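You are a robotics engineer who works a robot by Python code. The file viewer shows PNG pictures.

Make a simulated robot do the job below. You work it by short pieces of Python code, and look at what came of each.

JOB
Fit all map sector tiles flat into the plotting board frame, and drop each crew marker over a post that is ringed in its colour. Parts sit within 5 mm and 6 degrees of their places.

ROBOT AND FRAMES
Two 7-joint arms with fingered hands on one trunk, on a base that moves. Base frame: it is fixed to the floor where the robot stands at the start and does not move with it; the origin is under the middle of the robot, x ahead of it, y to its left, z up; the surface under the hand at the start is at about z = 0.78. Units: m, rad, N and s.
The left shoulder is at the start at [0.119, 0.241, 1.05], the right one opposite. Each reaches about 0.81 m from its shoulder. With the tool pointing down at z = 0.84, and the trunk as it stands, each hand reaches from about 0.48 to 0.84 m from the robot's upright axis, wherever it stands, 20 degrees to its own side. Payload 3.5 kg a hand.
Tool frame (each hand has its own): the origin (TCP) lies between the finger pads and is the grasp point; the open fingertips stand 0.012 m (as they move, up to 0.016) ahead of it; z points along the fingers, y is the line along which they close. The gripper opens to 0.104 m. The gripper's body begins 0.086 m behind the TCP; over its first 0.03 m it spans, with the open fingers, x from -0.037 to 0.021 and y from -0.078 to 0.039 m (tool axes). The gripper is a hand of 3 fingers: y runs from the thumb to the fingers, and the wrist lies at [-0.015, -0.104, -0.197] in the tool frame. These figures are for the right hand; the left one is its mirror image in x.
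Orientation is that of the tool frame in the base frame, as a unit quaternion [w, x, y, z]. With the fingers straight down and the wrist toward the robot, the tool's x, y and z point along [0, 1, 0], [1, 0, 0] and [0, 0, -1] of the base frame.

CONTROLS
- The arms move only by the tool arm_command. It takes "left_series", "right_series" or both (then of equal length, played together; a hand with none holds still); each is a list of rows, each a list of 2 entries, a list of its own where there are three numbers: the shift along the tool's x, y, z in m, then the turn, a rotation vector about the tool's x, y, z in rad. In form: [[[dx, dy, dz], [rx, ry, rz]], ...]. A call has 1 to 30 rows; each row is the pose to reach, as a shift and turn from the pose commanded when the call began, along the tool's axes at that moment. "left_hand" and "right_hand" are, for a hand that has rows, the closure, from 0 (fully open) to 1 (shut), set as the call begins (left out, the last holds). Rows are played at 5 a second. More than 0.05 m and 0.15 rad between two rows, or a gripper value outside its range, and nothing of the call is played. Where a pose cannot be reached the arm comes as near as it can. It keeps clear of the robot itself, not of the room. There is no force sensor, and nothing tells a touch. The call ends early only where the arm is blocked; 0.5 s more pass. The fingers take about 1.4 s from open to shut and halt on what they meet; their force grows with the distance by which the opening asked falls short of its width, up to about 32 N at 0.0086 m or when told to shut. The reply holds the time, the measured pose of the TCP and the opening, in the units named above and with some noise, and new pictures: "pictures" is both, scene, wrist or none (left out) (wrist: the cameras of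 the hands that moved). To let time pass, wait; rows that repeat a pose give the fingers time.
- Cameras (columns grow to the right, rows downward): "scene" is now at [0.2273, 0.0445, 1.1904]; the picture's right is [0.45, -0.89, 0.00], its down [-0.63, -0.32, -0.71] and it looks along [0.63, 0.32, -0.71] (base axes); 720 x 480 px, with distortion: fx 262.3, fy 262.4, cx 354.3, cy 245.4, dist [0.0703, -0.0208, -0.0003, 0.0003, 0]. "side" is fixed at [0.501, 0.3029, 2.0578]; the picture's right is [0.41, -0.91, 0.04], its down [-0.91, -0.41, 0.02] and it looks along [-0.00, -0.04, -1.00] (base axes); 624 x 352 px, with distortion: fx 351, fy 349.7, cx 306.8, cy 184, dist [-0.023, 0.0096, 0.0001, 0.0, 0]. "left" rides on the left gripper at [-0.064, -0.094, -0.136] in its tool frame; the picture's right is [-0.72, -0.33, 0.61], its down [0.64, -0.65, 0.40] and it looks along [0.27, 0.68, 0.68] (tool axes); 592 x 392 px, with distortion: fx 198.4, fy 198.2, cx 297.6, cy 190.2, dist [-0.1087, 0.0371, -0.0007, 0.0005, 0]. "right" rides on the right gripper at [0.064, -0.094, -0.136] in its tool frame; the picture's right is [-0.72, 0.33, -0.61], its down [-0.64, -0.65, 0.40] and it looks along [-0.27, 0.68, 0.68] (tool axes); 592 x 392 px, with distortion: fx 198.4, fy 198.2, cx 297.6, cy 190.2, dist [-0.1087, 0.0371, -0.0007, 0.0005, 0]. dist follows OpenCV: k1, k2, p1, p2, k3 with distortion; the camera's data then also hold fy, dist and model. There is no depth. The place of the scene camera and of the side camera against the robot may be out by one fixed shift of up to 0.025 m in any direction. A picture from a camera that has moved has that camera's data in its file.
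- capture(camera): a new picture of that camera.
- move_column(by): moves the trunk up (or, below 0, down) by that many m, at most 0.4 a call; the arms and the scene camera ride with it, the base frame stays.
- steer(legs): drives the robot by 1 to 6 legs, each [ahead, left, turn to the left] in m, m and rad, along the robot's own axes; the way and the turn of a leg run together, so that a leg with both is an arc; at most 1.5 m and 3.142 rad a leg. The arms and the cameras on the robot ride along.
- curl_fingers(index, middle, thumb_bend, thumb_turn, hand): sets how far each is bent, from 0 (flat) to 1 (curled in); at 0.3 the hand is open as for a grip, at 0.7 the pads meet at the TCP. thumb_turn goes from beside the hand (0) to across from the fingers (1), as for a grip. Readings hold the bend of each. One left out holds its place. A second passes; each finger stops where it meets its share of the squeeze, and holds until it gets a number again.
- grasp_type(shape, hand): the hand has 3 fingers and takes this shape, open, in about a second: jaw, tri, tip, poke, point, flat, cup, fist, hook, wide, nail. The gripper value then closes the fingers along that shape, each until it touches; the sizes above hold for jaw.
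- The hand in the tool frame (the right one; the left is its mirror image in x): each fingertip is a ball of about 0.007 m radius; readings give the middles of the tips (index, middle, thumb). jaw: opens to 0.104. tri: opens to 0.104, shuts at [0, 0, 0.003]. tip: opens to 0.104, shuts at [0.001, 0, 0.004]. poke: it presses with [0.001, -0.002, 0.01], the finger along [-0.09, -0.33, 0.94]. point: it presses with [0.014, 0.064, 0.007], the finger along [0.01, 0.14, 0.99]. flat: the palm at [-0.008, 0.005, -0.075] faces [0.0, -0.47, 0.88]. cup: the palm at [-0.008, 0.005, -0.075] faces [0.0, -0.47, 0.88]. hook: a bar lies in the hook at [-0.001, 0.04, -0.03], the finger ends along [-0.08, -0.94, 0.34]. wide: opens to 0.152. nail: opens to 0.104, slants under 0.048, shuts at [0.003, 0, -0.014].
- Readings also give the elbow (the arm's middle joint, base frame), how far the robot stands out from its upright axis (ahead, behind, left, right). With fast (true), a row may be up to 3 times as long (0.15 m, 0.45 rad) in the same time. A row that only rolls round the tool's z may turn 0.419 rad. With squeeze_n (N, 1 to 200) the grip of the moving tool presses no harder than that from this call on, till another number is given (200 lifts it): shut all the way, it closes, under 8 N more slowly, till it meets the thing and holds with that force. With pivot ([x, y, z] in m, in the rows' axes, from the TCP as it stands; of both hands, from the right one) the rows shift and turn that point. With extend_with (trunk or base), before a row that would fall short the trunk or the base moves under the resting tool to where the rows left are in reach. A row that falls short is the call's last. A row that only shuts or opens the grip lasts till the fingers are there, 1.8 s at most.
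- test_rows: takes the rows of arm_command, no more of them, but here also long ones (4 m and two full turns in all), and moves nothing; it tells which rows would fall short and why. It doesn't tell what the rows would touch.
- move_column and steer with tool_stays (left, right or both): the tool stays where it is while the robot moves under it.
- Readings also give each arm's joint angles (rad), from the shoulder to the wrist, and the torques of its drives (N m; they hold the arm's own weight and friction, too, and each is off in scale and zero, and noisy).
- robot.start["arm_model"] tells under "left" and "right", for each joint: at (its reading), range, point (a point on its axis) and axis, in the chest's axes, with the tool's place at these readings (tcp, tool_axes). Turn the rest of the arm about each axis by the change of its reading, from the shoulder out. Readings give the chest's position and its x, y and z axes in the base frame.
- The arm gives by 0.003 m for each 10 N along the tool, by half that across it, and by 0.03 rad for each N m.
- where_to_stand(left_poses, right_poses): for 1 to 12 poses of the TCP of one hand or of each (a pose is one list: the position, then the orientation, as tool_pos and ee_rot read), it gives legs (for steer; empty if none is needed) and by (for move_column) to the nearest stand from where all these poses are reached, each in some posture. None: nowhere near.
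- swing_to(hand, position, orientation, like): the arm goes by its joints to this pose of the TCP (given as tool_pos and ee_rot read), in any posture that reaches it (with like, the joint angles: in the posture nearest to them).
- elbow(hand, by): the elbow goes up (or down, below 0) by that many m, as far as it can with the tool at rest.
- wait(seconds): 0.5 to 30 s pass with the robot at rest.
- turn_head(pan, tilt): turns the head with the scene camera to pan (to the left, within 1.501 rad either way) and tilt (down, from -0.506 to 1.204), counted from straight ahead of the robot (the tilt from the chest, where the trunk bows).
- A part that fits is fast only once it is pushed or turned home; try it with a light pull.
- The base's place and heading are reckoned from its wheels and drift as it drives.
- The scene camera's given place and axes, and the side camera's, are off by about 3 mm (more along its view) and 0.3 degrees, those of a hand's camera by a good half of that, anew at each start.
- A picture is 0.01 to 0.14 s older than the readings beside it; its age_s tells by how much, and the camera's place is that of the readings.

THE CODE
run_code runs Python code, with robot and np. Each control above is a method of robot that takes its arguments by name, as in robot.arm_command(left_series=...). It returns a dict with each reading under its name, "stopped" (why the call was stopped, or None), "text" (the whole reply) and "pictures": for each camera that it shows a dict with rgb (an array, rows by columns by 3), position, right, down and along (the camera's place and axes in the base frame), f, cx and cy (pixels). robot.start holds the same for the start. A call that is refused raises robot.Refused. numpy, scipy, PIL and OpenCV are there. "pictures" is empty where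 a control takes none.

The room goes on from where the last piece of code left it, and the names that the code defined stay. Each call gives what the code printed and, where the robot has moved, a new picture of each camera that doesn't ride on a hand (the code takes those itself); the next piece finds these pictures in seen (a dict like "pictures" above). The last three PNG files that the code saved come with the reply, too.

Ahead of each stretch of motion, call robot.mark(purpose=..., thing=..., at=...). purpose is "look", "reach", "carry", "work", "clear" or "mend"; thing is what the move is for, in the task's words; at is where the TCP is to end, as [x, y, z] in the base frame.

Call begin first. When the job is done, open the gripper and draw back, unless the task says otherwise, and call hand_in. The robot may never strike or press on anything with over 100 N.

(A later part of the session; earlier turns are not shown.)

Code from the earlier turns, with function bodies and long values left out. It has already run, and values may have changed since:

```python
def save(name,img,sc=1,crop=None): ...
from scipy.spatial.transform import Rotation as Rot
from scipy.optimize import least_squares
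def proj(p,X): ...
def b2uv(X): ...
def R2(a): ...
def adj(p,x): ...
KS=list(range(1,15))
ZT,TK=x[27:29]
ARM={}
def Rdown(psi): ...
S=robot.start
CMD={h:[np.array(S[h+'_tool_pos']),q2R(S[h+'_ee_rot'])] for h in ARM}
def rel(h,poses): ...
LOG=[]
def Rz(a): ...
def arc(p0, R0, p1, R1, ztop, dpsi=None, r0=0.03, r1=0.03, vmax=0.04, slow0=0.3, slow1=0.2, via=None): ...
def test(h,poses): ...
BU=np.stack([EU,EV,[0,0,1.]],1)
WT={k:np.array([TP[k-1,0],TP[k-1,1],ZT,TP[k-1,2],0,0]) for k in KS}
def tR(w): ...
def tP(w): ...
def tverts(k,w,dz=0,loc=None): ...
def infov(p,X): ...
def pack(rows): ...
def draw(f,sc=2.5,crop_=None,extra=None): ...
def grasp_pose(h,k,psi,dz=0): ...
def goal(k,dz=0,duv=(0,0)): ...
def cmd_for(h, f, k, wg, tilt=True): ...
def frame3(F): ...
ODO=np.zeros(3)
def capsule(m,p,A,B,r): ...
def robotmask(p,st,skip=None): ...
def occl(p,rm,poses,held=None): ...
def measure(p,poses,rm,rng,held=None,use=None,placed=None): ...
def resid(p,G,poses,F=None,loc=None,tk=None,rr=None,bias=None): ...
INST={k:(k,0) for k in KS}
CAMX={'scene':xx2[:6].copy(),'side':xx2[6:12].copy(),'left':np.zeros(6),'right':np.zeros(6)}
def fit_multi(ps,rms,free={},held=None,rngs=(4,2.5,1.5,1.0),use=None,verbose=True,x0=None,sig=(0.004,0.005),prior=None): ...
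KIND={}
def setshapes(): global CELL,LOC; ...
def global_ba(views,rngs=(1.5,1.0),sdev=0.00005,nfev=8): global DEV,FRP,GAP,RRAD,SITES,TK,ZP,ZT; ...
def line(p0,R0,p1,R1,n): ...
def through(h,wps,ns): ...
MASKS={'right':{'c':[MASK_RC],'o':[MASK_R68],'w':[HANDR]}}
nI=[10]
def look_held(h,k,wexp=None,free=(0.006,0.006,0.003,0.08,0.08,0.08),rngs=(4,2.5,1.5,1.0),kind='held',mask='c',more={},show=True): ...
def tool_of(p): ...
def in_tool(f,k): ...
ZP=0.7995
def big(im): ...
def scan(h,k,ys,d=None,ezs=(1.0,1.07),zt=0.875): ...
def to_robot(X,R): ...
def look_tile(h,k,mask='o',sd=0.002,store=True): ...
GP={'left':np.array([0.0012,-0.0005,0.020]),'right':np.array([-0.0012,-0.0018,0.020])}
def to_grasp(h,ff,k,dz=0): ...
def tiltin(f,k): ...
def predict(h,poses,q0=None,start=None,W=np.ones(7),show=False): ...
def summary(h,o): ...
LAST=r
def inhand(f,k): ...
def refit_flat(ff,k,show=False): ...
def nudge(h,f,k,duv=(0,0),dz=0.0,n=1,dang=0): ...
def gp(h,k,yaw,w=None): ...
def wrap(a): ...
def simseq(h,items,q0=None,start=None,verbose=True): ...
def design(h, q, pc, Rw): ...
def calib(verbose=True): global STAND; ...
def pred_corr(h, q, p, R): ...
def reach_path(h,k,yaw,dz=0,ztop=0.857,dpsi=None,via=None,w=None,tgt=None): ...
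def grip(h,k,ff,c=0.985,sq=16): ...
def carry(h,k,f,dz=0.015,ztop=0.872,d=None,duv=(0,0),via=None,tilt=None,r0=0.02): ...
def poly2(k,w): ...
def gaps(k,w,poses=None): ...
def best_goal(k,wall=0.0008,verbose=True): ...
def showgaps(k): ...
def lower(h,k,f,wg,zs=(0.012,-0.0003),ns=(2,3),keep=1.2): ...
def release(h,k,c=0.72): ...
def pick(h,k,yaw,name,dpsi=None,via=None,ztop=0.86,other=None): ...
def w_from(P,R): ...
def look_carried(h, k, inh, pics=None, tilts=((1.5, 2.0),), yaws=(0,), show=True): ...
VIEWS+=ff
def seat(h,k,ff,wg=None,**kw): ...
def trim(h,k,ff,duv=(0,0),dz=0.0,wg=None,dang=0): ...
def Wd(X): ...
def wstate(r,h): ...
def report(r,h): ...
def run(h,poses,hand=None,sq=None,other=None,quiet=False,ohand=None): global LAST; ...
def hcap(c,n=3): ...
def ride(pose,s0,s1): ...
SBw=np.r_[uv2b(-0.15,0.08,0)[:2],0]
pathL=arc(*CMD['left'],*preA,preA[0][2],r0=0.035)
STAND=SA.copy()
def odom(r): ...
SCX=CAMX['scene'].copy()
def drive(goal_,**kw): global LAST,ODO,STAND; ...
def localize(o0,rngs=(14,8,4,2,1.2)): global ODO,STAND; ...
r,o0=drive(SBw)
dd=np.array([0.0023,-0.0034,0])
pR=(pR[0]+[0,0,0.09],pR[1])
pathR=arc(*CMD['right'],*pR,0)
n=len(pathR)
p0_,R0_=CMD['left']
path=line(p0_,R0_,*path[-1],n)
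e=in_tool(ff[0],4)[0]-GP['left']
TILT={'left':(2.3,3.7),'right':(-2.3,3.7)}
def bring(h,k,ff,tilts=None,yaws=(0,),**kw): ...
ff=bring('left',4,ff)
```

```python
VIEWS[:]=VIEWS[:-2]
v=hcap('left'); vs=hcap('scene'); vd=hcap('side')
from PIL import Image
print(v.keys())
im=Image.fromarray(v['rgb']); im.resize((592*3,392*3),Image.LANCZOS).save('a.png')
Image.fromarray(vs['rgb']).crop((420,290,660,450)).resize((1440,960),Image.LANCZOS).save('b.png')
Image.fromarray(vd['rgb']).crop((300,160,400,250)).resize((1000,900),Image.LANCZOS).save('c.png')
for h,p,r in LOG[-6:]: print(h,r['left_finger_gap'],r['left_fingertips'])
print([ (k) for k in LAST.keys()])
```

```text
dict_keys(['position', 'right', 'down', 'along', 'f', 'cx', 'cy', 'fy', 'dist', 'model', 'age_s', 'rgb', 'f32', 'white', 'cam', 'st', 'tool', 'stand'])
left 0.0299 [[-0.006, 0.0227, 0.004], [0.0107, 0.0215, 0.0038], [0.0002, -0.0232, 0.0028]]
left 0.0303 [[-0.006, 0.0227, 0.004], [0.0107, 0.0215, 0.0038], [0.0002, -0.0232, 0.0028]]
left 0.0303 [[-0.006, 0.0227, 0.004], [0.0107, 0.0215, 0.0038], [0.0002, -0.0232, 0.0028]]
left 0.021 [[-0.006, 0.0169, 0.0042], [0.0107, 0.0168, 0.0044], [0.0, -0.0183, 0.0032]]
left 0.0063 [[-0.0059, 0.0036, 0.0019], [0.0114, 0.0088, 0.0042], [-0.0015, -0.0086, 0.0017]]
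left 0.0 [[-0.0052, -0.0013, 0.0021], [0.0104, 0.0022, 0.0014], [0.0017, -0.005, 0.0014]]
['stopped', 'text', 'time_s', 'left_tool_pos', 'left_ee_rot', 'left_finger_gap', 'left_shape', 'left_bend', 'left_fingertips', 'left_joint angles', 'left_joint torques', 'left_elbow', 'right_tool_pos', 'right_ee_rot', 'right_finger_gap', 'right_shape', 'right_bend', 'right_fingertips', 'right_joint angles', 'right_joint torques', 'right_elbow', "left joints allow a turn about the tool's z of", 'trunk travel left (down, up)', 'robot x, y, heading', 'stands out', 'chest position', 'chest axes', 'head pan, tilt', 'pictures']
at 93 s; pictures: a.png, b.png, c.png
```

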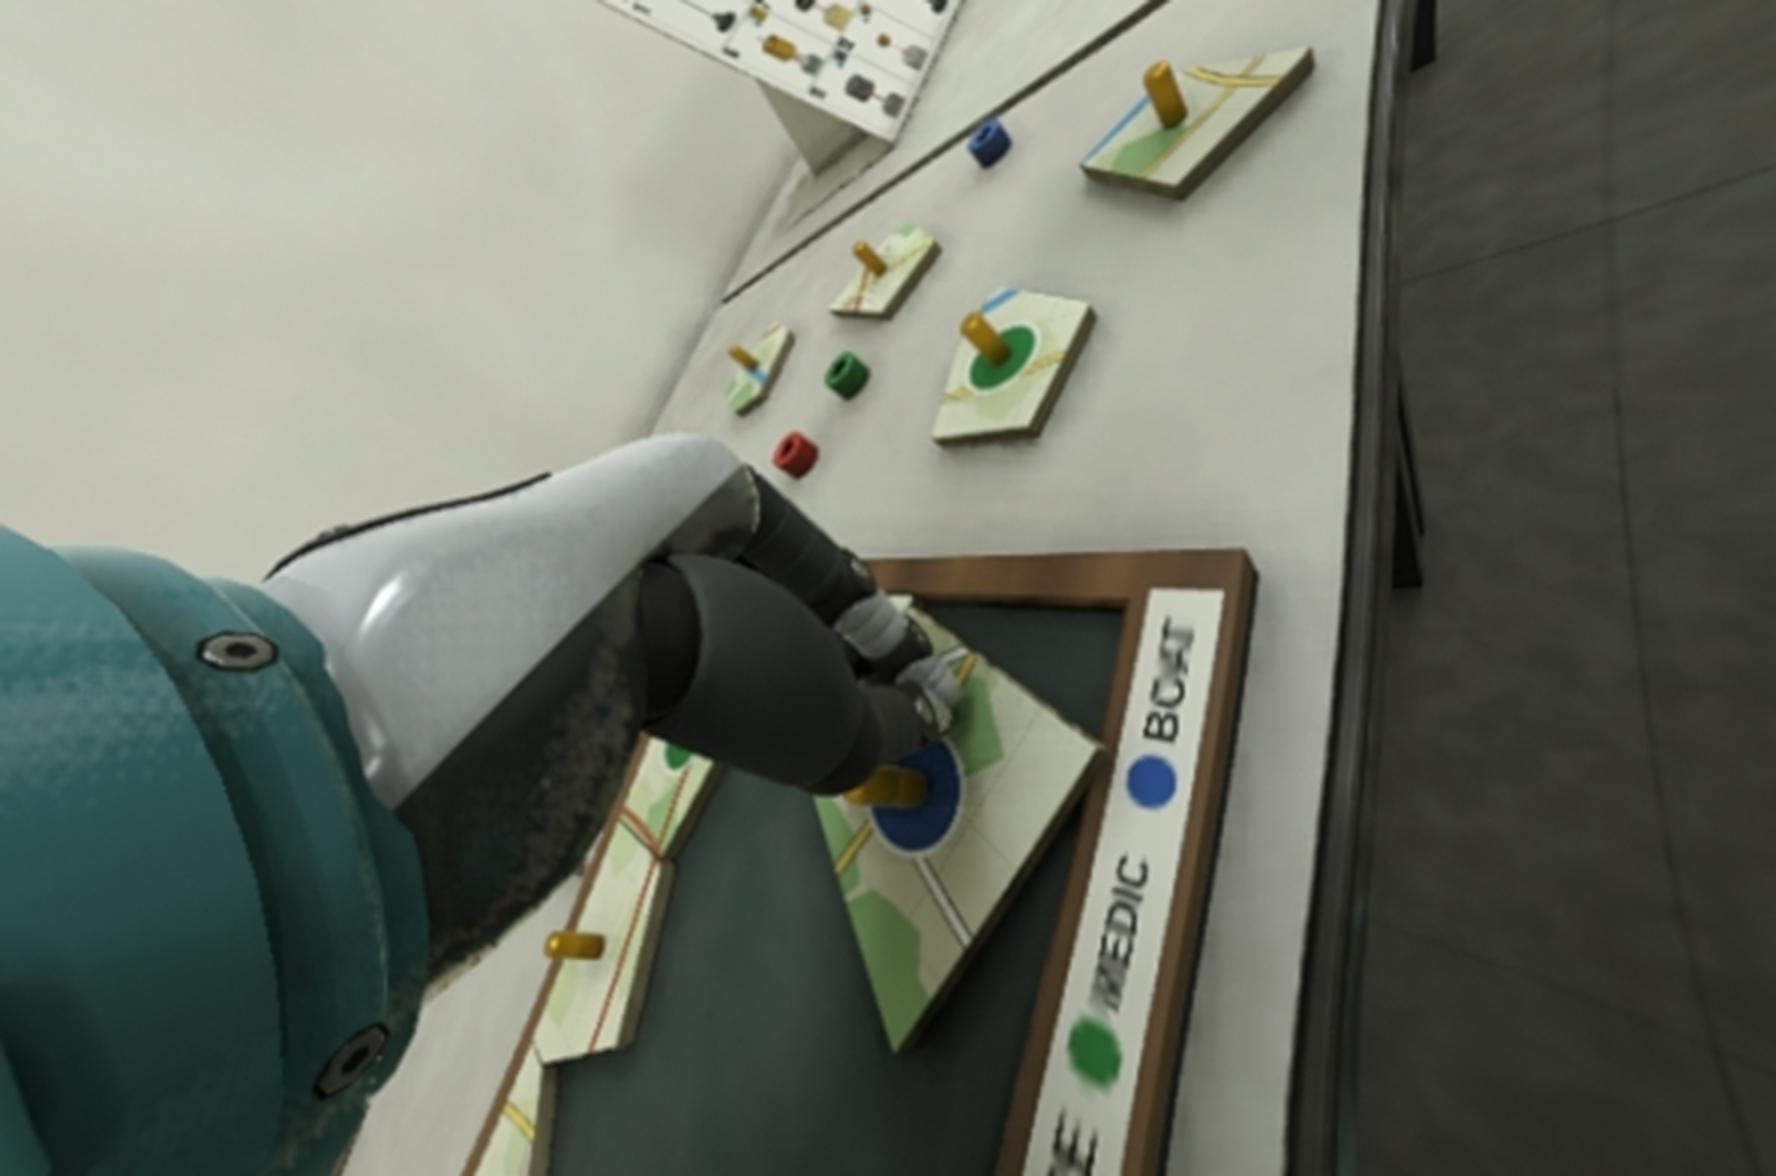

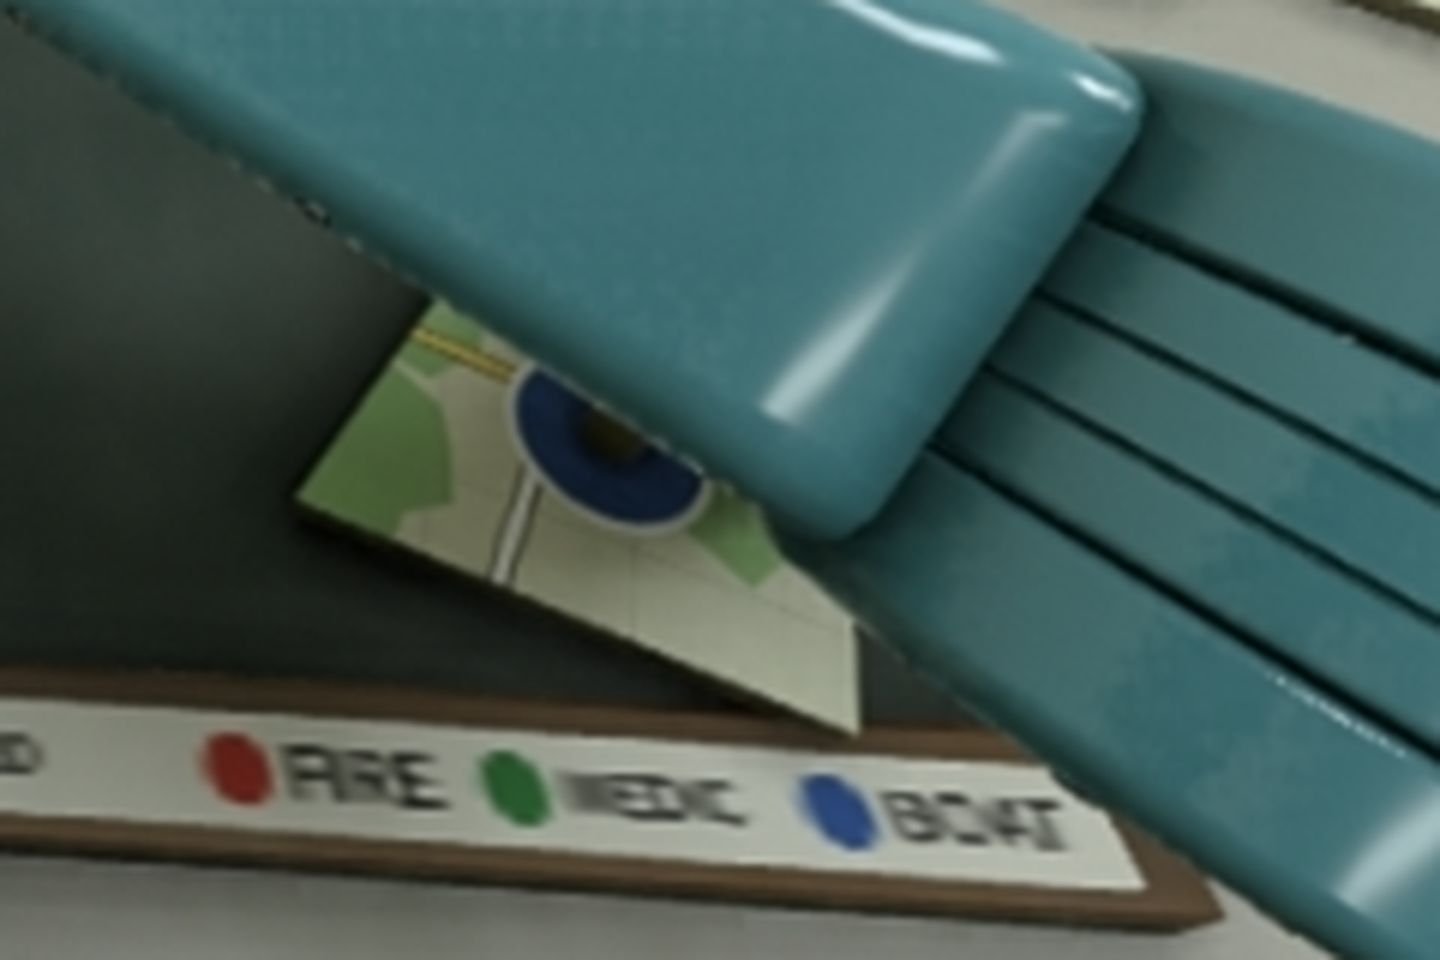

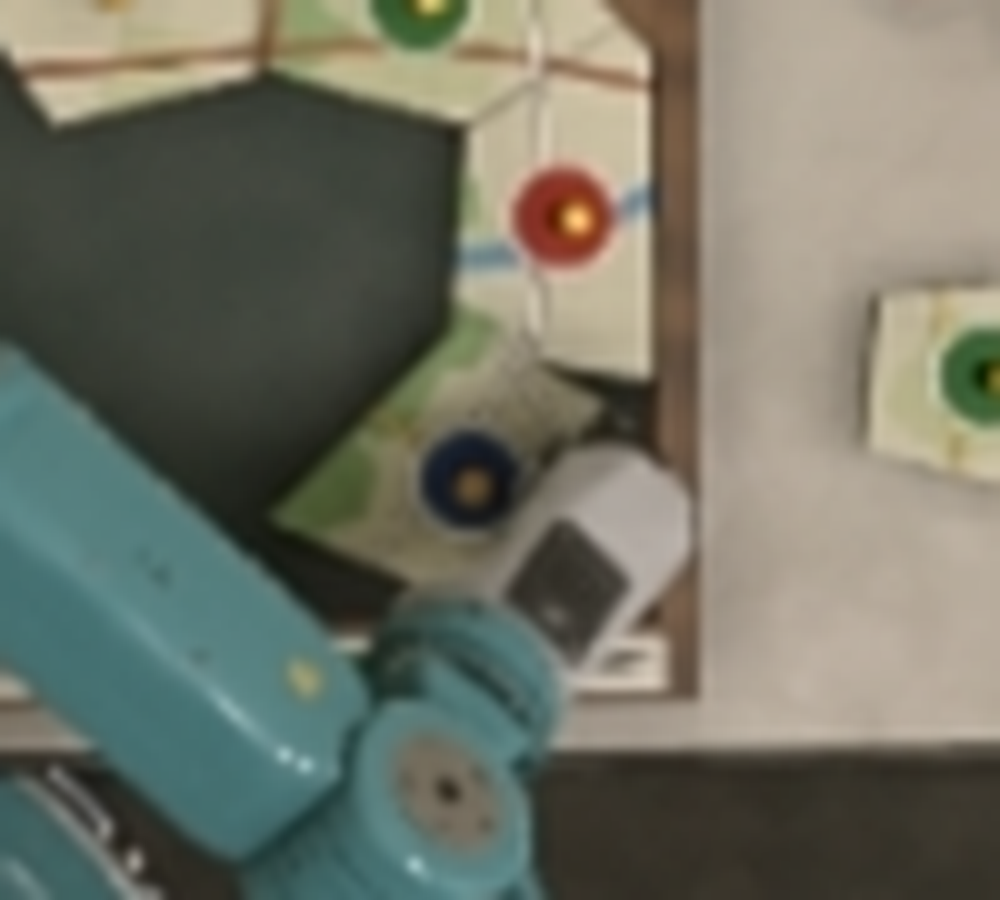

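```python
def circ(T):
    T=np.array(T)[:,:2]; A=2*(T[1:]-T[0]); b=(T[1:]**2).sum(1)-(T[0]**2).sum(); c=np.linalg.solve(A,b); return c,np.linalg.norm(T[0]-c)
for h,p,r in LOG:
    g=r[h+'_finger_gap']
    if g<0.016:
        T=np.array(r[h+'_fingertips'])*1000; c,rad=circ(T)
        print(h[0],r['time_s'],'z',round(p[0][2],4),'gap',g,T.round(1).tolist(),'c',c.round(1),round(rad,1),r[h+'_bend'],r[h+'_shape'])
    else: print(h[0],r['time_s'],'open',g,r[h+'_bend'])
print(LAST['text'])
```

```text
r 6.9 open 0.0332 [0.58, 0.57, 0.57, 1.0]
r 8.2 open 0.0332 [0.57, 0.57, 0.57, 1.0]
r 10.4 z 0.8114 gap 0.0 [[4.9, -4.7, 1.1], [-12.6, 8.1, 4.5], [-0.2, -10.7, 2.6]] c [-5.7 -0.8] 11.3 [0.72, 0.68, 0.68, 1.0] jaw
r 14.3 z 0.8333 gap 0.0 [[6.2, -2.4, 1.4], [-9.1, 8.3, 6.1], [0.8, -9.7, 4.3]] c [-3.9 -0.6] 10.3 [0.72, 0.68, 0.7, 1.0] jaw
r 15.6 z 0.8246 gap 0.0 [[6.1, -4.5, 3.0], [-11.3, 8.4, 4.5], [0.8, -9.7, 4.3]] c [-3.8  0.3] 11.0 [0.72, 0.69, 0.7, 1.0] jaw
r 16.7 z 0.8196 gap 0.0 [[6.1, -4.5, 3.0], [-11.3, 8.4, 4.5], [0.8, -9.7, 4.3]] c [-3.8  0.3] 11.0 [0.72, 0.69, 0.7, 1.0] jaw
r 17.3 z 0.8172 gap 0.0 [[6.1, -4.5, 3.0], [-11.3, 8.4, 4.5], [-0.2, -9.6, 4.0]] c [-3.4  0.8] 10.9 [0.72, 0.69, 0.7, 1.0] jaw
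r 17.9 z 0.8187 gap 0.0 [[6.1, -4.5, 3.0], [-11.3, 8.4, 4.5], [-0.2, -9.6, 4.0]] c [-3.4  0.8] 10.9 [0.72, 0.69, 0.7, 1.0] jaw
r 19.3 open 0.0358 [0.55, 0.57, 0.58, 1.0]
r 23.1 open 0.0357 [0.57, 0.57, 0.56, 1.0]
l 27.8 open 0.0289 [0.59, 0.59, 0.59, 1.0]
l 28.9 z 0.8103 gap 0.0077 [[-6.2, 8.0, 2.6], [10.6, 10.7, 4.2], [-0.5, -8.7, 2.2]] c [3.4 2. ] 11.3 [0.7, 0.67, 0.67, 1.0] jaw
l 32.6 z 0.8332 gap 0.0065 [[-5.5, 10.1, 3.7], [10.5, 10.6, 3.8], [0.3, -11.1, 2.6]] c [2.8 1. ] 12.3 [0.68, 0.68, 0.68, 1.0] jaw
l 36.3 open 0.0294 [0.59, 0.59, 0.59, 1.0]
l 37.4 z 0.8237 gap 0.006 [[-5.2, 9.3, 4.4], [10.8, 8.6, 4.1], [-0.5, -12.5, 2.8]] c [ 2.4 -0.5] 12.4 [0.67, 0.68, 0.67, 1.0] jaw
l 39.6 z 0.831 gap 0.0036 [[-6.5, 6.8, 3.3], [12.1, 9.2, 3.5], [-1.1, -8.9, 2.4]] c [3.6 1.5] 11.4 [0.7, 0.68, 0.68, 1.0] jaw
l 41.1 z 0.8194 gap 0.0041 [[-6.5, 6.8, 3.3], [12.1, 9.2, 3.5], [0.2, -7.8, 2.0]] c [3.5 2.6] 10.9 [0.71, 0.68, 0.68, 1.0] jaw
l 41.9 z 0.8156 gap 0.0049 [[-6.1, 6.1, 3.4], [11.1, 9.2, 3.8], [0.2, -7.8, 2.0]] c [3.5 2.1] 10.4 [0.71, 0.69, 0.68, 1.0] jaw
l 42.6 z 0.8164 gap 0.0049 [[-6.2, 6.9, 2.6], [11.1, 9.2, 3.8], [-0.2, -9.3, 1.7]] c [3.4 1.2] 11.1 [0.71, 0.69, 0.68, 1.0] jaw
l 44.0 open 0.0264 [0.59, 0.58, 0.59, 1.0]
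l 46.4 open 0.0285 [0.59, 0.59, 0.59, 1.0]
l 47.9 z 0.8171 gap 0.0065 [[-6.0, 3.3, 2.2], [10.3, 11.1, 2.4], [-2.0, -7.1, 1.4]] c [4.9 1.5] 11.0 [0.71, 0.67, 0.68, 1.0] jaw
l 48.9 z 0.8171 gap 0.004 [[-5.7, 5.9, 4.7], [11.3, 11.8, 3.7], [0.4, -10.4, 2.8]] c [5.6 0.8] 12.4 [0.7, 0.67, 0.68, 1.0] jaw
l 50.5 open 0.0195 [0.64, 0.63, 0.63, 1.0]
l 51.9 z 0.8183 gap 0.007 [[-5.3, 10.3, 2.7], [10.7, 9.4, 4.3], [0.2, -7.6, 2.4]] c [2.3 2.8] 10.7 [0.7, 0.68, 0.68, 1.0] jaw
l 52.6 z 0.8186 gap 0.0057 [[-5.8, 9.2, 3.2], [10.7, 9.4, 4.3], [-1.3, -8.3, 1.9]] c [2.5 2. ] 11.0 [0.69, 0.68, 0.68, 1.0] jaw
l 54.0 open 0.0283 [0.59, 0.59, 0.59, 1.0]
l 57.8 open 0.0282 [0.59, 0.59, 0.59, 1.0]
l 58.5 open 0.019 [0.64, 0.63, 0.63, 1.0]
l 60.0 z 0.8103 gap 0.0048 [[-6.2, 3.5, 1.9], [12.1, 10.3, 4.3], [-2.1, -5.4, 1.7]] c [4.4 3. ] 10.6 [0.72, 0.67, 0.69, 1.0] jaw
l 60.9 z 0.8303 gap 0.0049 [[-4.6, 3.5, 0.9], [10.8, 11.4, 4.7], [-1.1, -5.7, 2.4]] c [5.8 2.2] 10.5 [0.72, 0.66, 0.69, 1.0] jaw
l 64.9 z 0.8324 gap 0.0051 [[-5.6, 0.0, -0.3], [12.2, 11.2, 3.5], [-0.9, -6.8, 2.0]] c [5.3 2.5] 11.1 [0.73, 0.67, 0.69, 1.0] jaw
l 66.2 z 0.8157 gap 0.0056 [[-5.6, 0.0, -0.3], [11.5, 9.2, 3.3], [-0.9, -6.8, 2.0]] c [4.4 1.9] 10.2 [0.73, 0.68, 0.69, 1.0] jaw
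l 67.6 open 0.0278 [0.59, 0.58, 0.59, 1.0]
l 71.1 open 0.0279 [0.59, 0.58, 0.59, 1.0]
l 71.8 open 0.0178 [0.64, 0.63, 0.64, 1.0]
l 73.1 z 0.8086 gap 0.0042 [[-6.0, 7.5, 3.3], [10.9, 8.8, 4.4], [-1.1, -8.1, 2.0]] c [2.9 1.7] 10.6 [0.71, 0.68, 0.68, 1.0] jaw
l 76.5 z 0.8309 gap 0.0047 [[-5.7, 5.9, 3.8], [10.9, 8.8, 4.4], [-1.1, -8.1, 2.0]] c [3.7 1.2] 10.5 [0.71, 0.68, 0.68, 1.0] jaw
l 78.0 z 0.8153 gap 0.0049 [[-5.7, 5.9, 3.8], [10.9, 8.8, 4.4], [-1.1, -8.1, 2.0]] c [3.7 1.2] 10.5 [0.71, 0.69, 0.68, 1.0] jaw
l 78.4 z 0.8145 gap 0.0049 [[-5.7, 5.3, 3.5], [10.9, 8.8, 4.4], [-1.1, -8.1, 2.0]] c [3.9 1.1] 10.4 [0.71, 0.69, 0.68, 1.0] jaw
l 79.8 open 0.0299 [0.59, 0.59, 0.58, 1.0]
l 83.3 open 0.0303 [0.59, 0.59, 0.58, 1.0]
l 87.1 open 0.0303 [0.59, 0.59, 0.58, 1.0]
l 87.7 open 0.021 [0.63, 0.62, 0.62, 1.0]
l 89.1 z 0.8102 gap 0.0063 [[-5.9, 3.6, 1.9], [11.4, 8.8, 4.2], [-1.5, -8.6, 1.7]] c [4.5 0.4] 10.8 [0.72, 0.68, 0.67, 1.0] jaw
l 93.2 z 0.83 gap 0.0 [[-5.2, -1.3, 2.1], [10.4, 2.2, 1.4], [1.7, -5.0, 1.4]] c [1.9 3.6] 8.6 [0.72, 0.72, 0.71, 1.0] jaw
time_s: 93.2
left_tool_pos: [0.4776, 0.0434, 0.8268]
left_ee_rot: [0.015, 0.816, 0.577, 0.037]
left_finger_gap: 0.0
left_shape: jaw
left_bend: [0.72, 0.72, 0.71, 1.0]
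left_fingertips: [[-0.0052, -0.0013, 0.0021], [0.0104, 0.0022, 0.0014], [0.0017, -0.005, 0.0014]]
left_joint angles: [1.728, -0.066, -1.571, 1.817, 0.737, -1.616, 1.497]
left_joint torques: [8.85, -0.35, 6.74, 1.52, -0.67, 0.11, -0.01]
left_elbow: [0.4263, 0.3655, 1.0088]
right_tool_pos: [0.5795, -0.2268, 0.8982]
right_ee_rot: [0.0, 0.498, 0.867, 0.001]
right_finger_gap: 0.0357
right_shape: jaw
right_bend: [0.57, 0.57, 0.56, 1.0]
right_fingertips: [[0.006, 0.0233, 0.0043], [-0.0109, 0.0239, 0.0042], [0.0009, -0.0254, 0.0034]]
right_joint angles: [1.932, 1.339, -1.504, 1.676, 1.731, -1.077, -0.211]
right_joint torques: [8.39, -0.85, 7.1, -0.34, 0.34, 0.51, 0.05]
right_elbow: [0.2271, -0.3562, 1.056]
left joints allow a turn about the tool's z of: [2.618, -0.873]
trunk travel left (down, up): [-0.148, 0.606]
robot x, y, heading: [0.0129, 0.1696, 0.001]
stands out: [0.632, 0.24, 0.297, 0.587]
chest position: [0.112, 0.1706, 1.0532]
chest axes: [[0.9599, -0.0006, -0.2804], [0.0006, 1.0, -0.0001], [0.2804, -0.0001, 0.9599]]
head pan, tilt: [0.466, 0.785]
at 93 s; pictures: none, as the robot has not moved
```

```python
print((tverts(4,goal(4))@BU).round(4))
f0=fit_multi([v,vs],[MASKS['left']['c']+[[(260,190),(375,190),(375,360),(260,360)]],[[(460,330),(580,330),(580,420),(460,420)]]],use=[j for j in KS if j!=4],rngs=(4,2,1.2))
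ph,psn=f0[0]['p'],f0[1]['p']; pdn=adj(vd,CAMX['side'])
obs=[(ph,np.array([1103,747])/3-0.33,'A'),(ph,np.array([896,1050])/3-0.33,'B'),(ph,np.array([905,597])/3-0.33,'D'),
     (psn,np.array([858,735])/6+[420,290]-0.42,'A'),(psn,np.array([297,497])/6+[420,290]-0.42,'B'),
     (pdn,np.array([268,518])/10+[300,160]-0.45,'B'),(pdn,np.array([605,408])/10+[300,160]-0.45,'D'),(pdn,np.array([470,480])/10+[300,160]-0.45,'c'),(psn,np.array([615,440])/6+[420,290]-0.42,'c')]
nV=len(tverts(4,goal(4))); res=[]
import itertools
for a,b,d in itertools.permutations(range(nV),3):
    def fun(w):
        Vv=tverts(4,w); P={'A':Vv[a],'B':Vv[b],'D':Vv[d],'c':tP(w)}
        return np.concatenate([proj(p,P[n])-uv for p,uv,n in obs])
    s=least_squares(fun,goal(4)+[-0.02,0.02,0.005,-0.4,0,0],x_scale=[.001]*3+[.02]*3); res.append((s.cost,(a,b,d),s.x))
res.sort(key=lambda x:x[0])
for r_ in res[:3]: print(round(r_[0],2),r_[1],r_[2][:3].round(4),np.degrees(r_[2][3:]).round(1))
WT[4]=res[0][2].copy(); nI[0]+=1; INST[4]=(4,nI[0]); KIND[INST[4]]='held'
g=fit_multi([v,vs],[MASKS['left']['c'],None],free={4:[0.003,0.003,0.003,0.06,0.05,0.05]},held=4,rngs=(2.5,2,1.5,1.0),x0=[f0[0]['x'],f0[1]['x']])
w=g[0]['poses'][4]; print(w[:3].round(4),np.degrees(w[3:]).round(1),g[0]['sd'],'goal',goal(4)); print((tverts(4,w,-TK)@BU).round(4))
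save('a.png',np.hstack([draw(g[0],4,(220,170,410,360)),draw(g[1],4,(430,270,620,460))]))
print('post in tool',in_tool(g[0],4)[0]*1000)
```

```text
[[0.1985 0.4119 0.7996]
 [0.1983 0.4961 0.7996]
 [0.1284 0.5076 0.7996]
 [0.0921 0.4117 0.7996]]
left n 150 held 0 med 0.63 cam mm [ 1.3  0.5 -0.2] deg [ 0.01  0.07 -0.14]
scene n 80 held 0 med 0.5 cam mm [-4.9 -5.9  2.1] deg [ 0.32 -0.11 -0.02]
11.73 (0, 3, 1) [0.1314 0.4612 0.809 ] [-23.7   5.4  -7.4]
76.26 (2, 3, 1) [0.1295 0.4596 0.8171] [-118.9 -131.    92.3]
220.27 (0, 1, 3) [0.1286 0.4599 0.8103] [ 110.4 -187.2    8.1]
left n 186 held 21 med 0.56 cam mm [ 1.3  0.4 -0.2] deg [ 0.01  0.08 -0.13]
scene n 88 held 0 med 0.48 cam mm [-4.9 -5.9  2.1] deg [ 0.32 -0.11 -0.02]
[0.1305 0.4611 0.8087] [-23.7   1.6  -6.7] [0.0001 0.0004 0.0005 0.0034 0.0093 0.0081] goal [0.1526 0.454  0.7996 0.002  0.     0.    ]
[[0.1565 0.4043 0.8005]
 [0.19   0.4813 0.8066]
 [0.131  0.5201 0.8007]
 [0.0596 0.4472 0.7903]]
post in tool [ 24.1379 -15.3323  19.1877]
at 93 s; pictures: a.png
```

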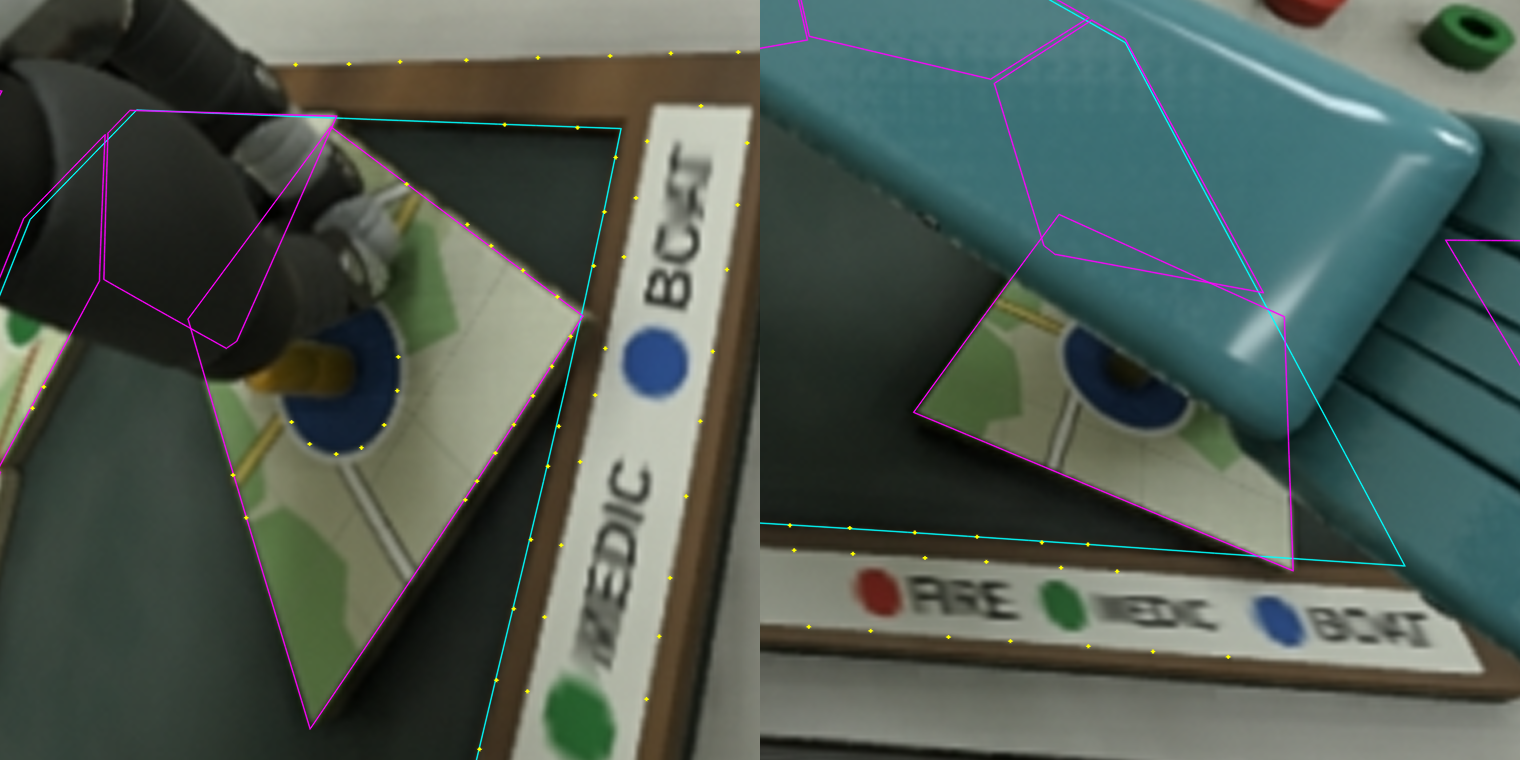

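```python
WT[4]=w.copy(); CAMX['left']=g[0]['x'].copy()
def gp_t(h,k,yaw,w=None,back=0.0):
    w=WT[k] if w is None else w; Rt=BU@Rot.from_rotvec([w[4],w[5],0]).as_matrix()@BU.T; R=Rt@Rdown(np.radians(yaw)); return tP(w)-R@(GP[h]+[0,0,back]),R
GP['left']=np.array([-0.001,-0.0005,0.0175])
pw,Rw=tool_of(g[0]['p']); off=pw-CMD['left'][0]; print('tool-cmd',off*1000)
p1,R1=gp_t('left',4,-42,back=0.031)
path=arc(*CMD['left'],p1-off,R1,p1[2]-off[2],r0=0.012,r1=0.012); print(len(path),summary('left',predict('left',path)),test('left',path))
print([(b2uv(p)*1000).round(1) for p,R in path])
robot.mark(purpose='mend',thing='map sector tile 4',at=[float(x) for x in gp_t('left',4,-42)[0]])
run('left',path)
r=robot.grasp_type(shape='tip',hand='left'); LAST=r; print(r['left_fingertips'],r['left_bend'],r['left_finger_gap'],r['left_shape'])
v=hcap('left'); Image.fromarray(v['rgb']).resize((592*2,392*2),Image.LANCZOS).save('a.png')
```

```text
tool-cmd [ 2.8954 -1.5494 -2.309 ]
7 margin 0.34 (j2 row 0/7) q4min 1.83 |q6|min 1.30 q2max 0.24 elbow z 1.018..1.018 u -0.24..-0.15 wrist u -0.00 qend [ 1.74  0.24 -1.5   2.07  0.82 -1.3   1.16] every row is in reach
[array([155.7, 452.1]), array([150.6, 453.1]), array([142.8, 454.7]), array([135.1, 456.3]), array([129.2, 457.5]), array([124.9, 458.4]), array([122.3, 458.9])]
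left t 95.2 stop None err mm [ 2.3 -2.6 -1.6] deg [-0.04 -0.03 -0.24] gap 0.0 elbow uvz [-0.232  0.574  1.016] q [1.74, 0.232, -1.491, 2.059, 0.82, -1.3, 1.152]
[[-0.0009, 0.0563, 0.0034], [0.0095, -0.0048, -0.0451], [0.0, -0.0543, 0.0021]] [0.32, 0.92, 0.32, 0.98] 0.0973 tip
at 98 s; pictures: scene, side, a.png
```

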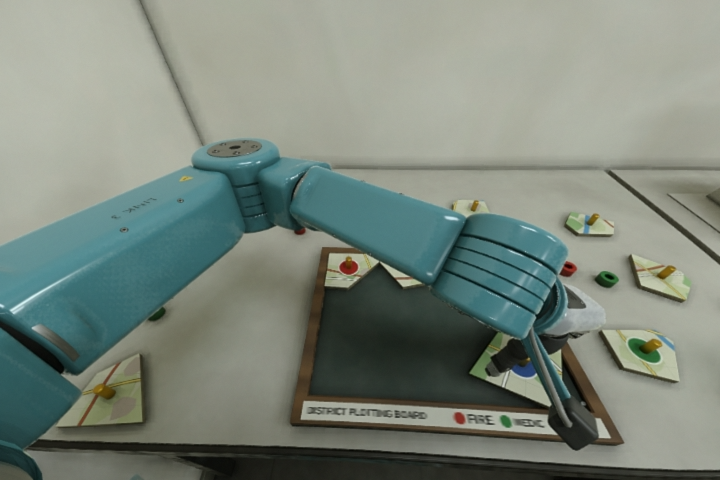

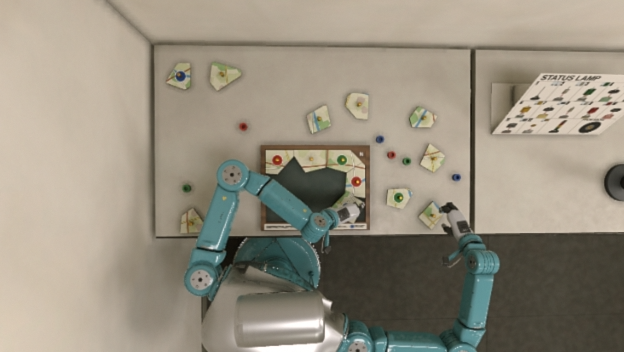

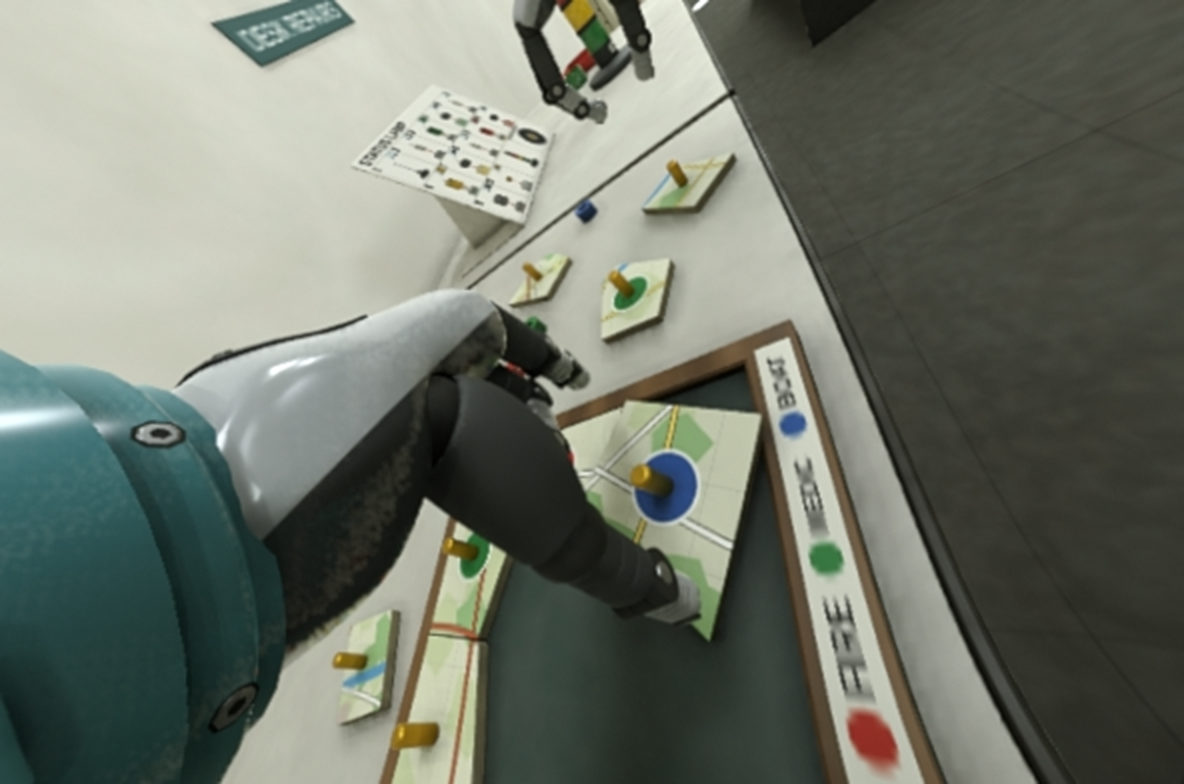

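```python
MASKS['left']['tw']=[[(0,170),(90,185),(175,152),(238,140),(280,165),(298,188),(293,200),(278,200),(283,220),(297,255),(340,278),(355,295),(350,315),(305,310),(240,275),(213,252),(145,330),(135,392),(0,392)]]
vs=hcap('scene')
g=fit_multi([v,vs],[MASKS['left']['tw'],None],free={4:[0.003,0.003,0.003,0.06,0.05,0.05]},held=4,rngs=(4,2.5,1.5,1.0))
w=g[0]['poses'][4]; print(w[:3].round(4),np.degrees(w[3:]).round(1),g[0]['sd']); print((tverts(4,w,-TK)@BU).round(4))
save('a.png',np.hstack([draw(g[0],4,(240,150,430,340)),draw(g[1],4,(430,270,620,460))]))
print('post in tool',in_tool(g[0],4)[0]*1000)
WT[4]=w.copy(); CAMX['left']=g[0]['x'].copy(); off=tool_of(g[0]['p'])[0]-CMD['left'][0]
GP['left']=np.array([-0.0005,0.0005,0.0175])
p1,R1=gp_t('left',4,-42); print((p1-off-CMD['left'][0])*1000)
```

```text
left n 202 held 33 med 0.51 cam mm [-0.3 -0.5  0.9] deg [ 0.    0.06 -0.13]
scene n 164 held 6 med 0.51 cam mm [-5.6 -6.2  1.5] deg [ 0.39 -0.22 -0.03]
[0.1304 0.4617 0.8084] [-23.4   2.7  -6.7] [0.0002 0.0001 0.0003 0.0024 0.0056 0.0051]
[[0.1567 0.4052 0.7991]
 [0.1898 0.4823 0.8067]
 [0.1306 0.5209 0.8016]
 [0.0596 0.4478 0.7898]]
post in tool [ 1.363  -0.3905 50.263 ]
[  2.4467  -1.3783 -32.6916]
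at 100 s; pictures: a.png
```

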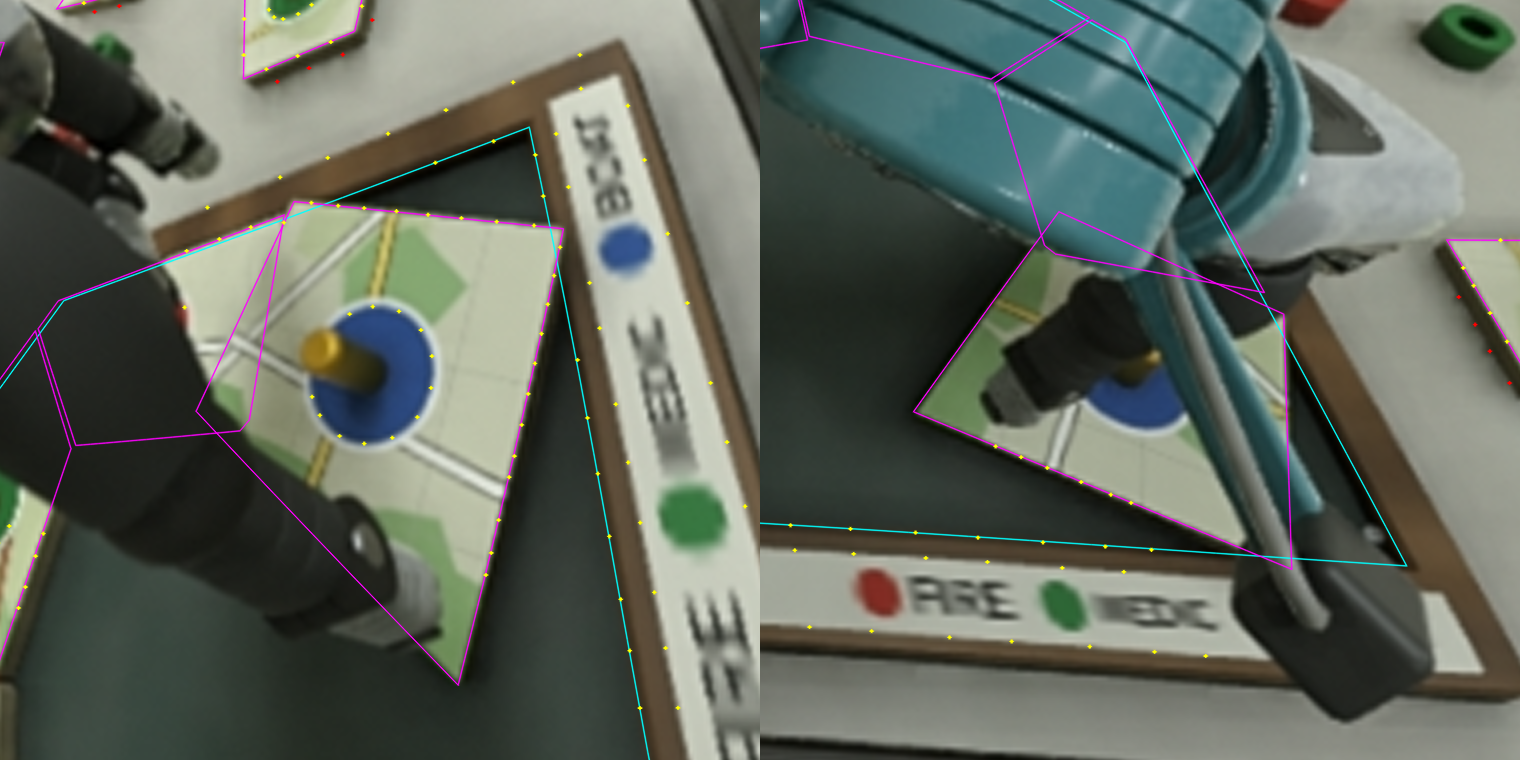

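```python
run('left',through('left',[(p1-off,R1)],[5]),hand=0.72); print(LAST['left_fingertips'])
ff=look_held('left',4,free=(0.002,0.002,0.001,0.03,0.01,0.01),mask='o')
v=ff[0]['p0']; Image.fromarray(v['rgb']).crop((190,140,410,320)).resize((1100,900),Image.LANCZOS).save('b.png')
```

```text
left t 103.8 stop None err mm [ 1.8 -2.1 -2.1] deg [ 0.11 -0.2  -0.07] gap 0.0323 elbow uvz [-0.236  0.571  0.998] q [1.686, 0.225, -1.566, 2.042, 0.712, -1.269, 1.173]
[[-0.0008, 0.0201, 0.0033], [0.0079, -0.0037, -0.0476], [-0.0001, -0.0202, 0.0016]]
left n 182 held 27 med 0.56 cam mm [-1.9 -1.4  0.7] deg [ 0.12  0.12 -0.06]
scene n 169 held 0 med 0.52 cam mm [-5.4 -5.9  1.6] deg [ 0.34 -0.18 -0.03]
tile 4 from place mm [-21.87   7.72   8.55] deg [-23.55   2.79  -6.61] sd [0.29 0.2  0.36 0.18 0.39 0.29] in tool [-1.1  0.8 17.9]
at 104 s; pictures: scene, side, a.png, b.png
```

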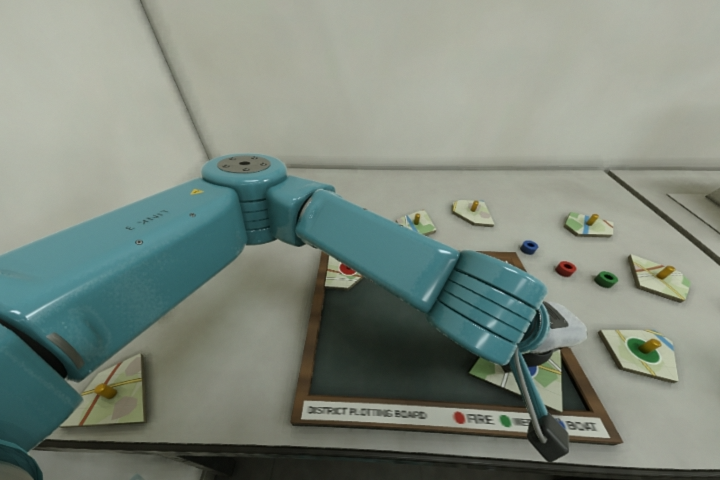

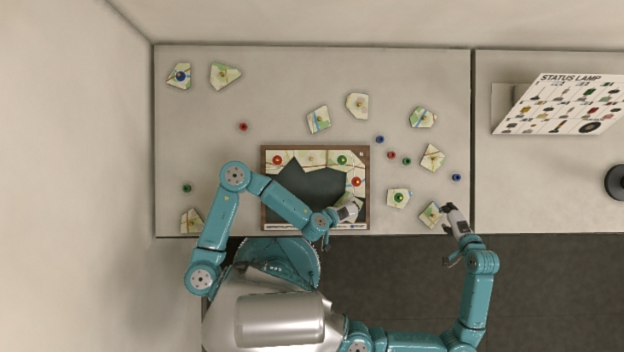

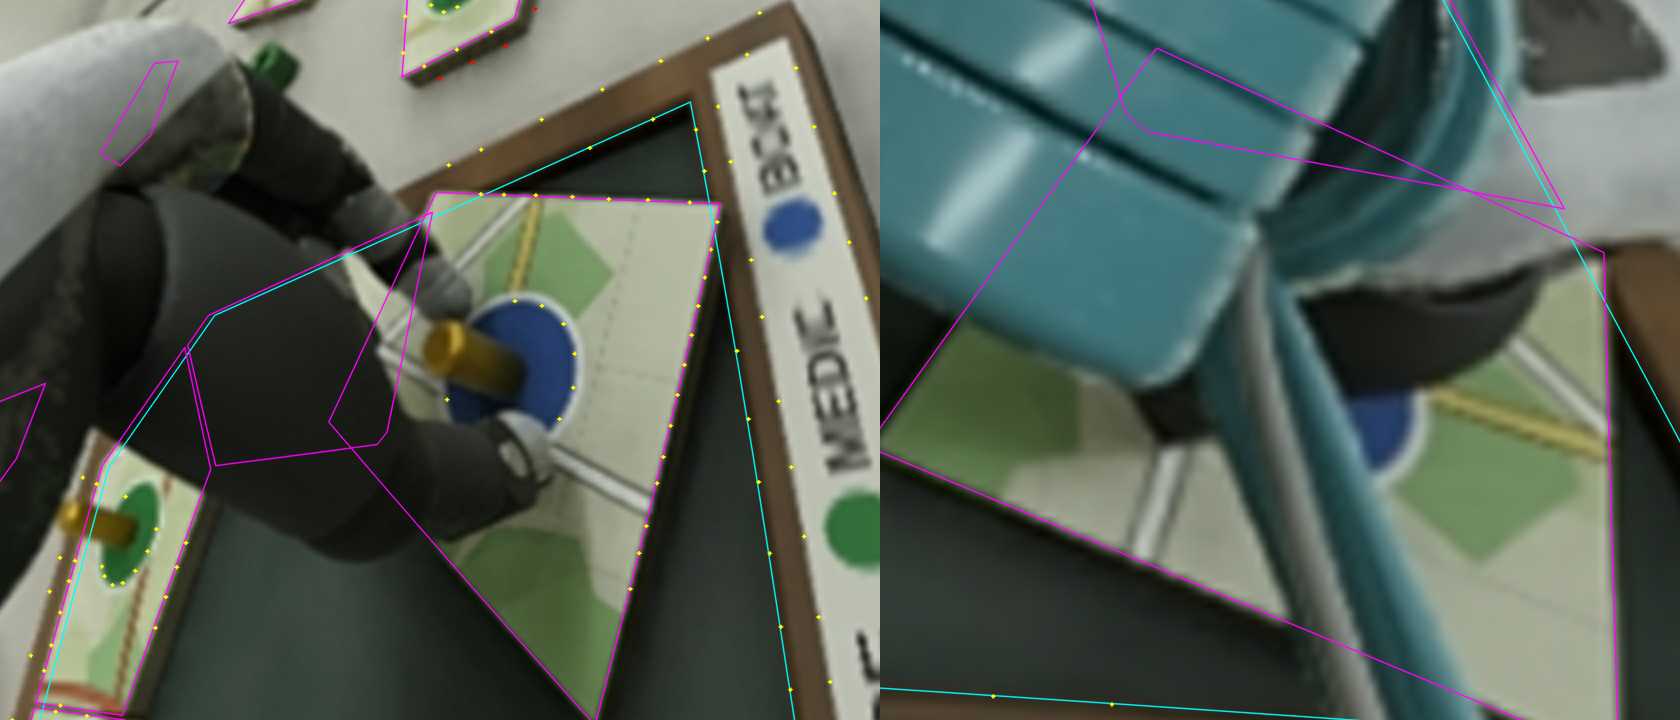

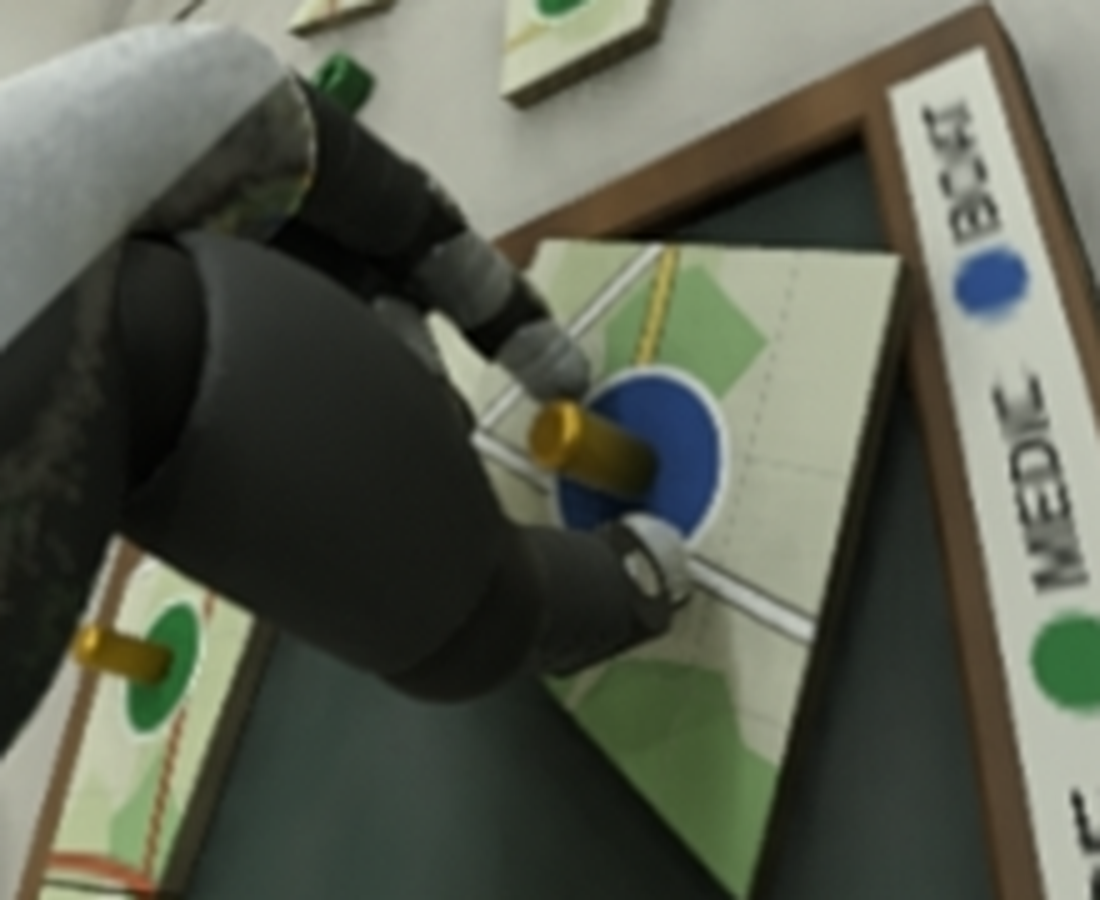

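```python
r=run('left',[tuple(CMD['left'])],hand=1.0,sq=12); print(r['left_fingertips'],r['left_bend'])
w0=WT[4].copy(); ff=look_held('left',4,free=(0.002,0.002,0.001,0.05,0.03,0.03),mask='c'); print((WT[4]-w0)[:3]*1000,np.degrees((WT[4]-w0)[3:])); inhand(ff[0],4)
v=ff[0]['p0']; Image.fromarray(v['rgb']).crop((190,140,410,320)).resize((1100,900),Image.LANCZOS).save('b.png')
```

```text
left t 105.6 stop None err mm [ 1.9 -2.1 -2. ] deg [ 0.11 -0.2  -0.07] gap 0.0079 elbow uvz [-0.234  0.577  1.001] q [1.686, 0.225, -1.566, 2.042, 0.712, -1.271, 1.173]
[[-0.0018, 0.0083, 0.0039], [0.0093, -0.0036, -0.0535], [0.0002, -0.0115, 0.0032]] [0.68, 0.97, 0.67, 1.0]
left n 194 held 33 med 0.56 cam mm [-1.9 -1.4  0.6] deg [ 0.13  0.13 -0.06]
scene n 168 held 1 med 0.53 cam mm [-5.3 -5.8  1.6] deg [ 0.34 -0.17 -0.03]
tile 4 from place mm [-26.31   6.32   8.74] deg [-23.87   1.33  -5.54] sd [0.19 0.13 0.21 0.14 0.28 0.21] in tool [-0.7 -3.9 17.3]
[-4.4343 -1.393   0.1882] [-0.3195 -1.4627  1.0691]
   in hand mm [-0.71 -3.86 17.27] yaw 137.24 tilt [0.96 1.52] gap 0.0079
at 106 s; pictures: scene, side, a.png, b.png
```

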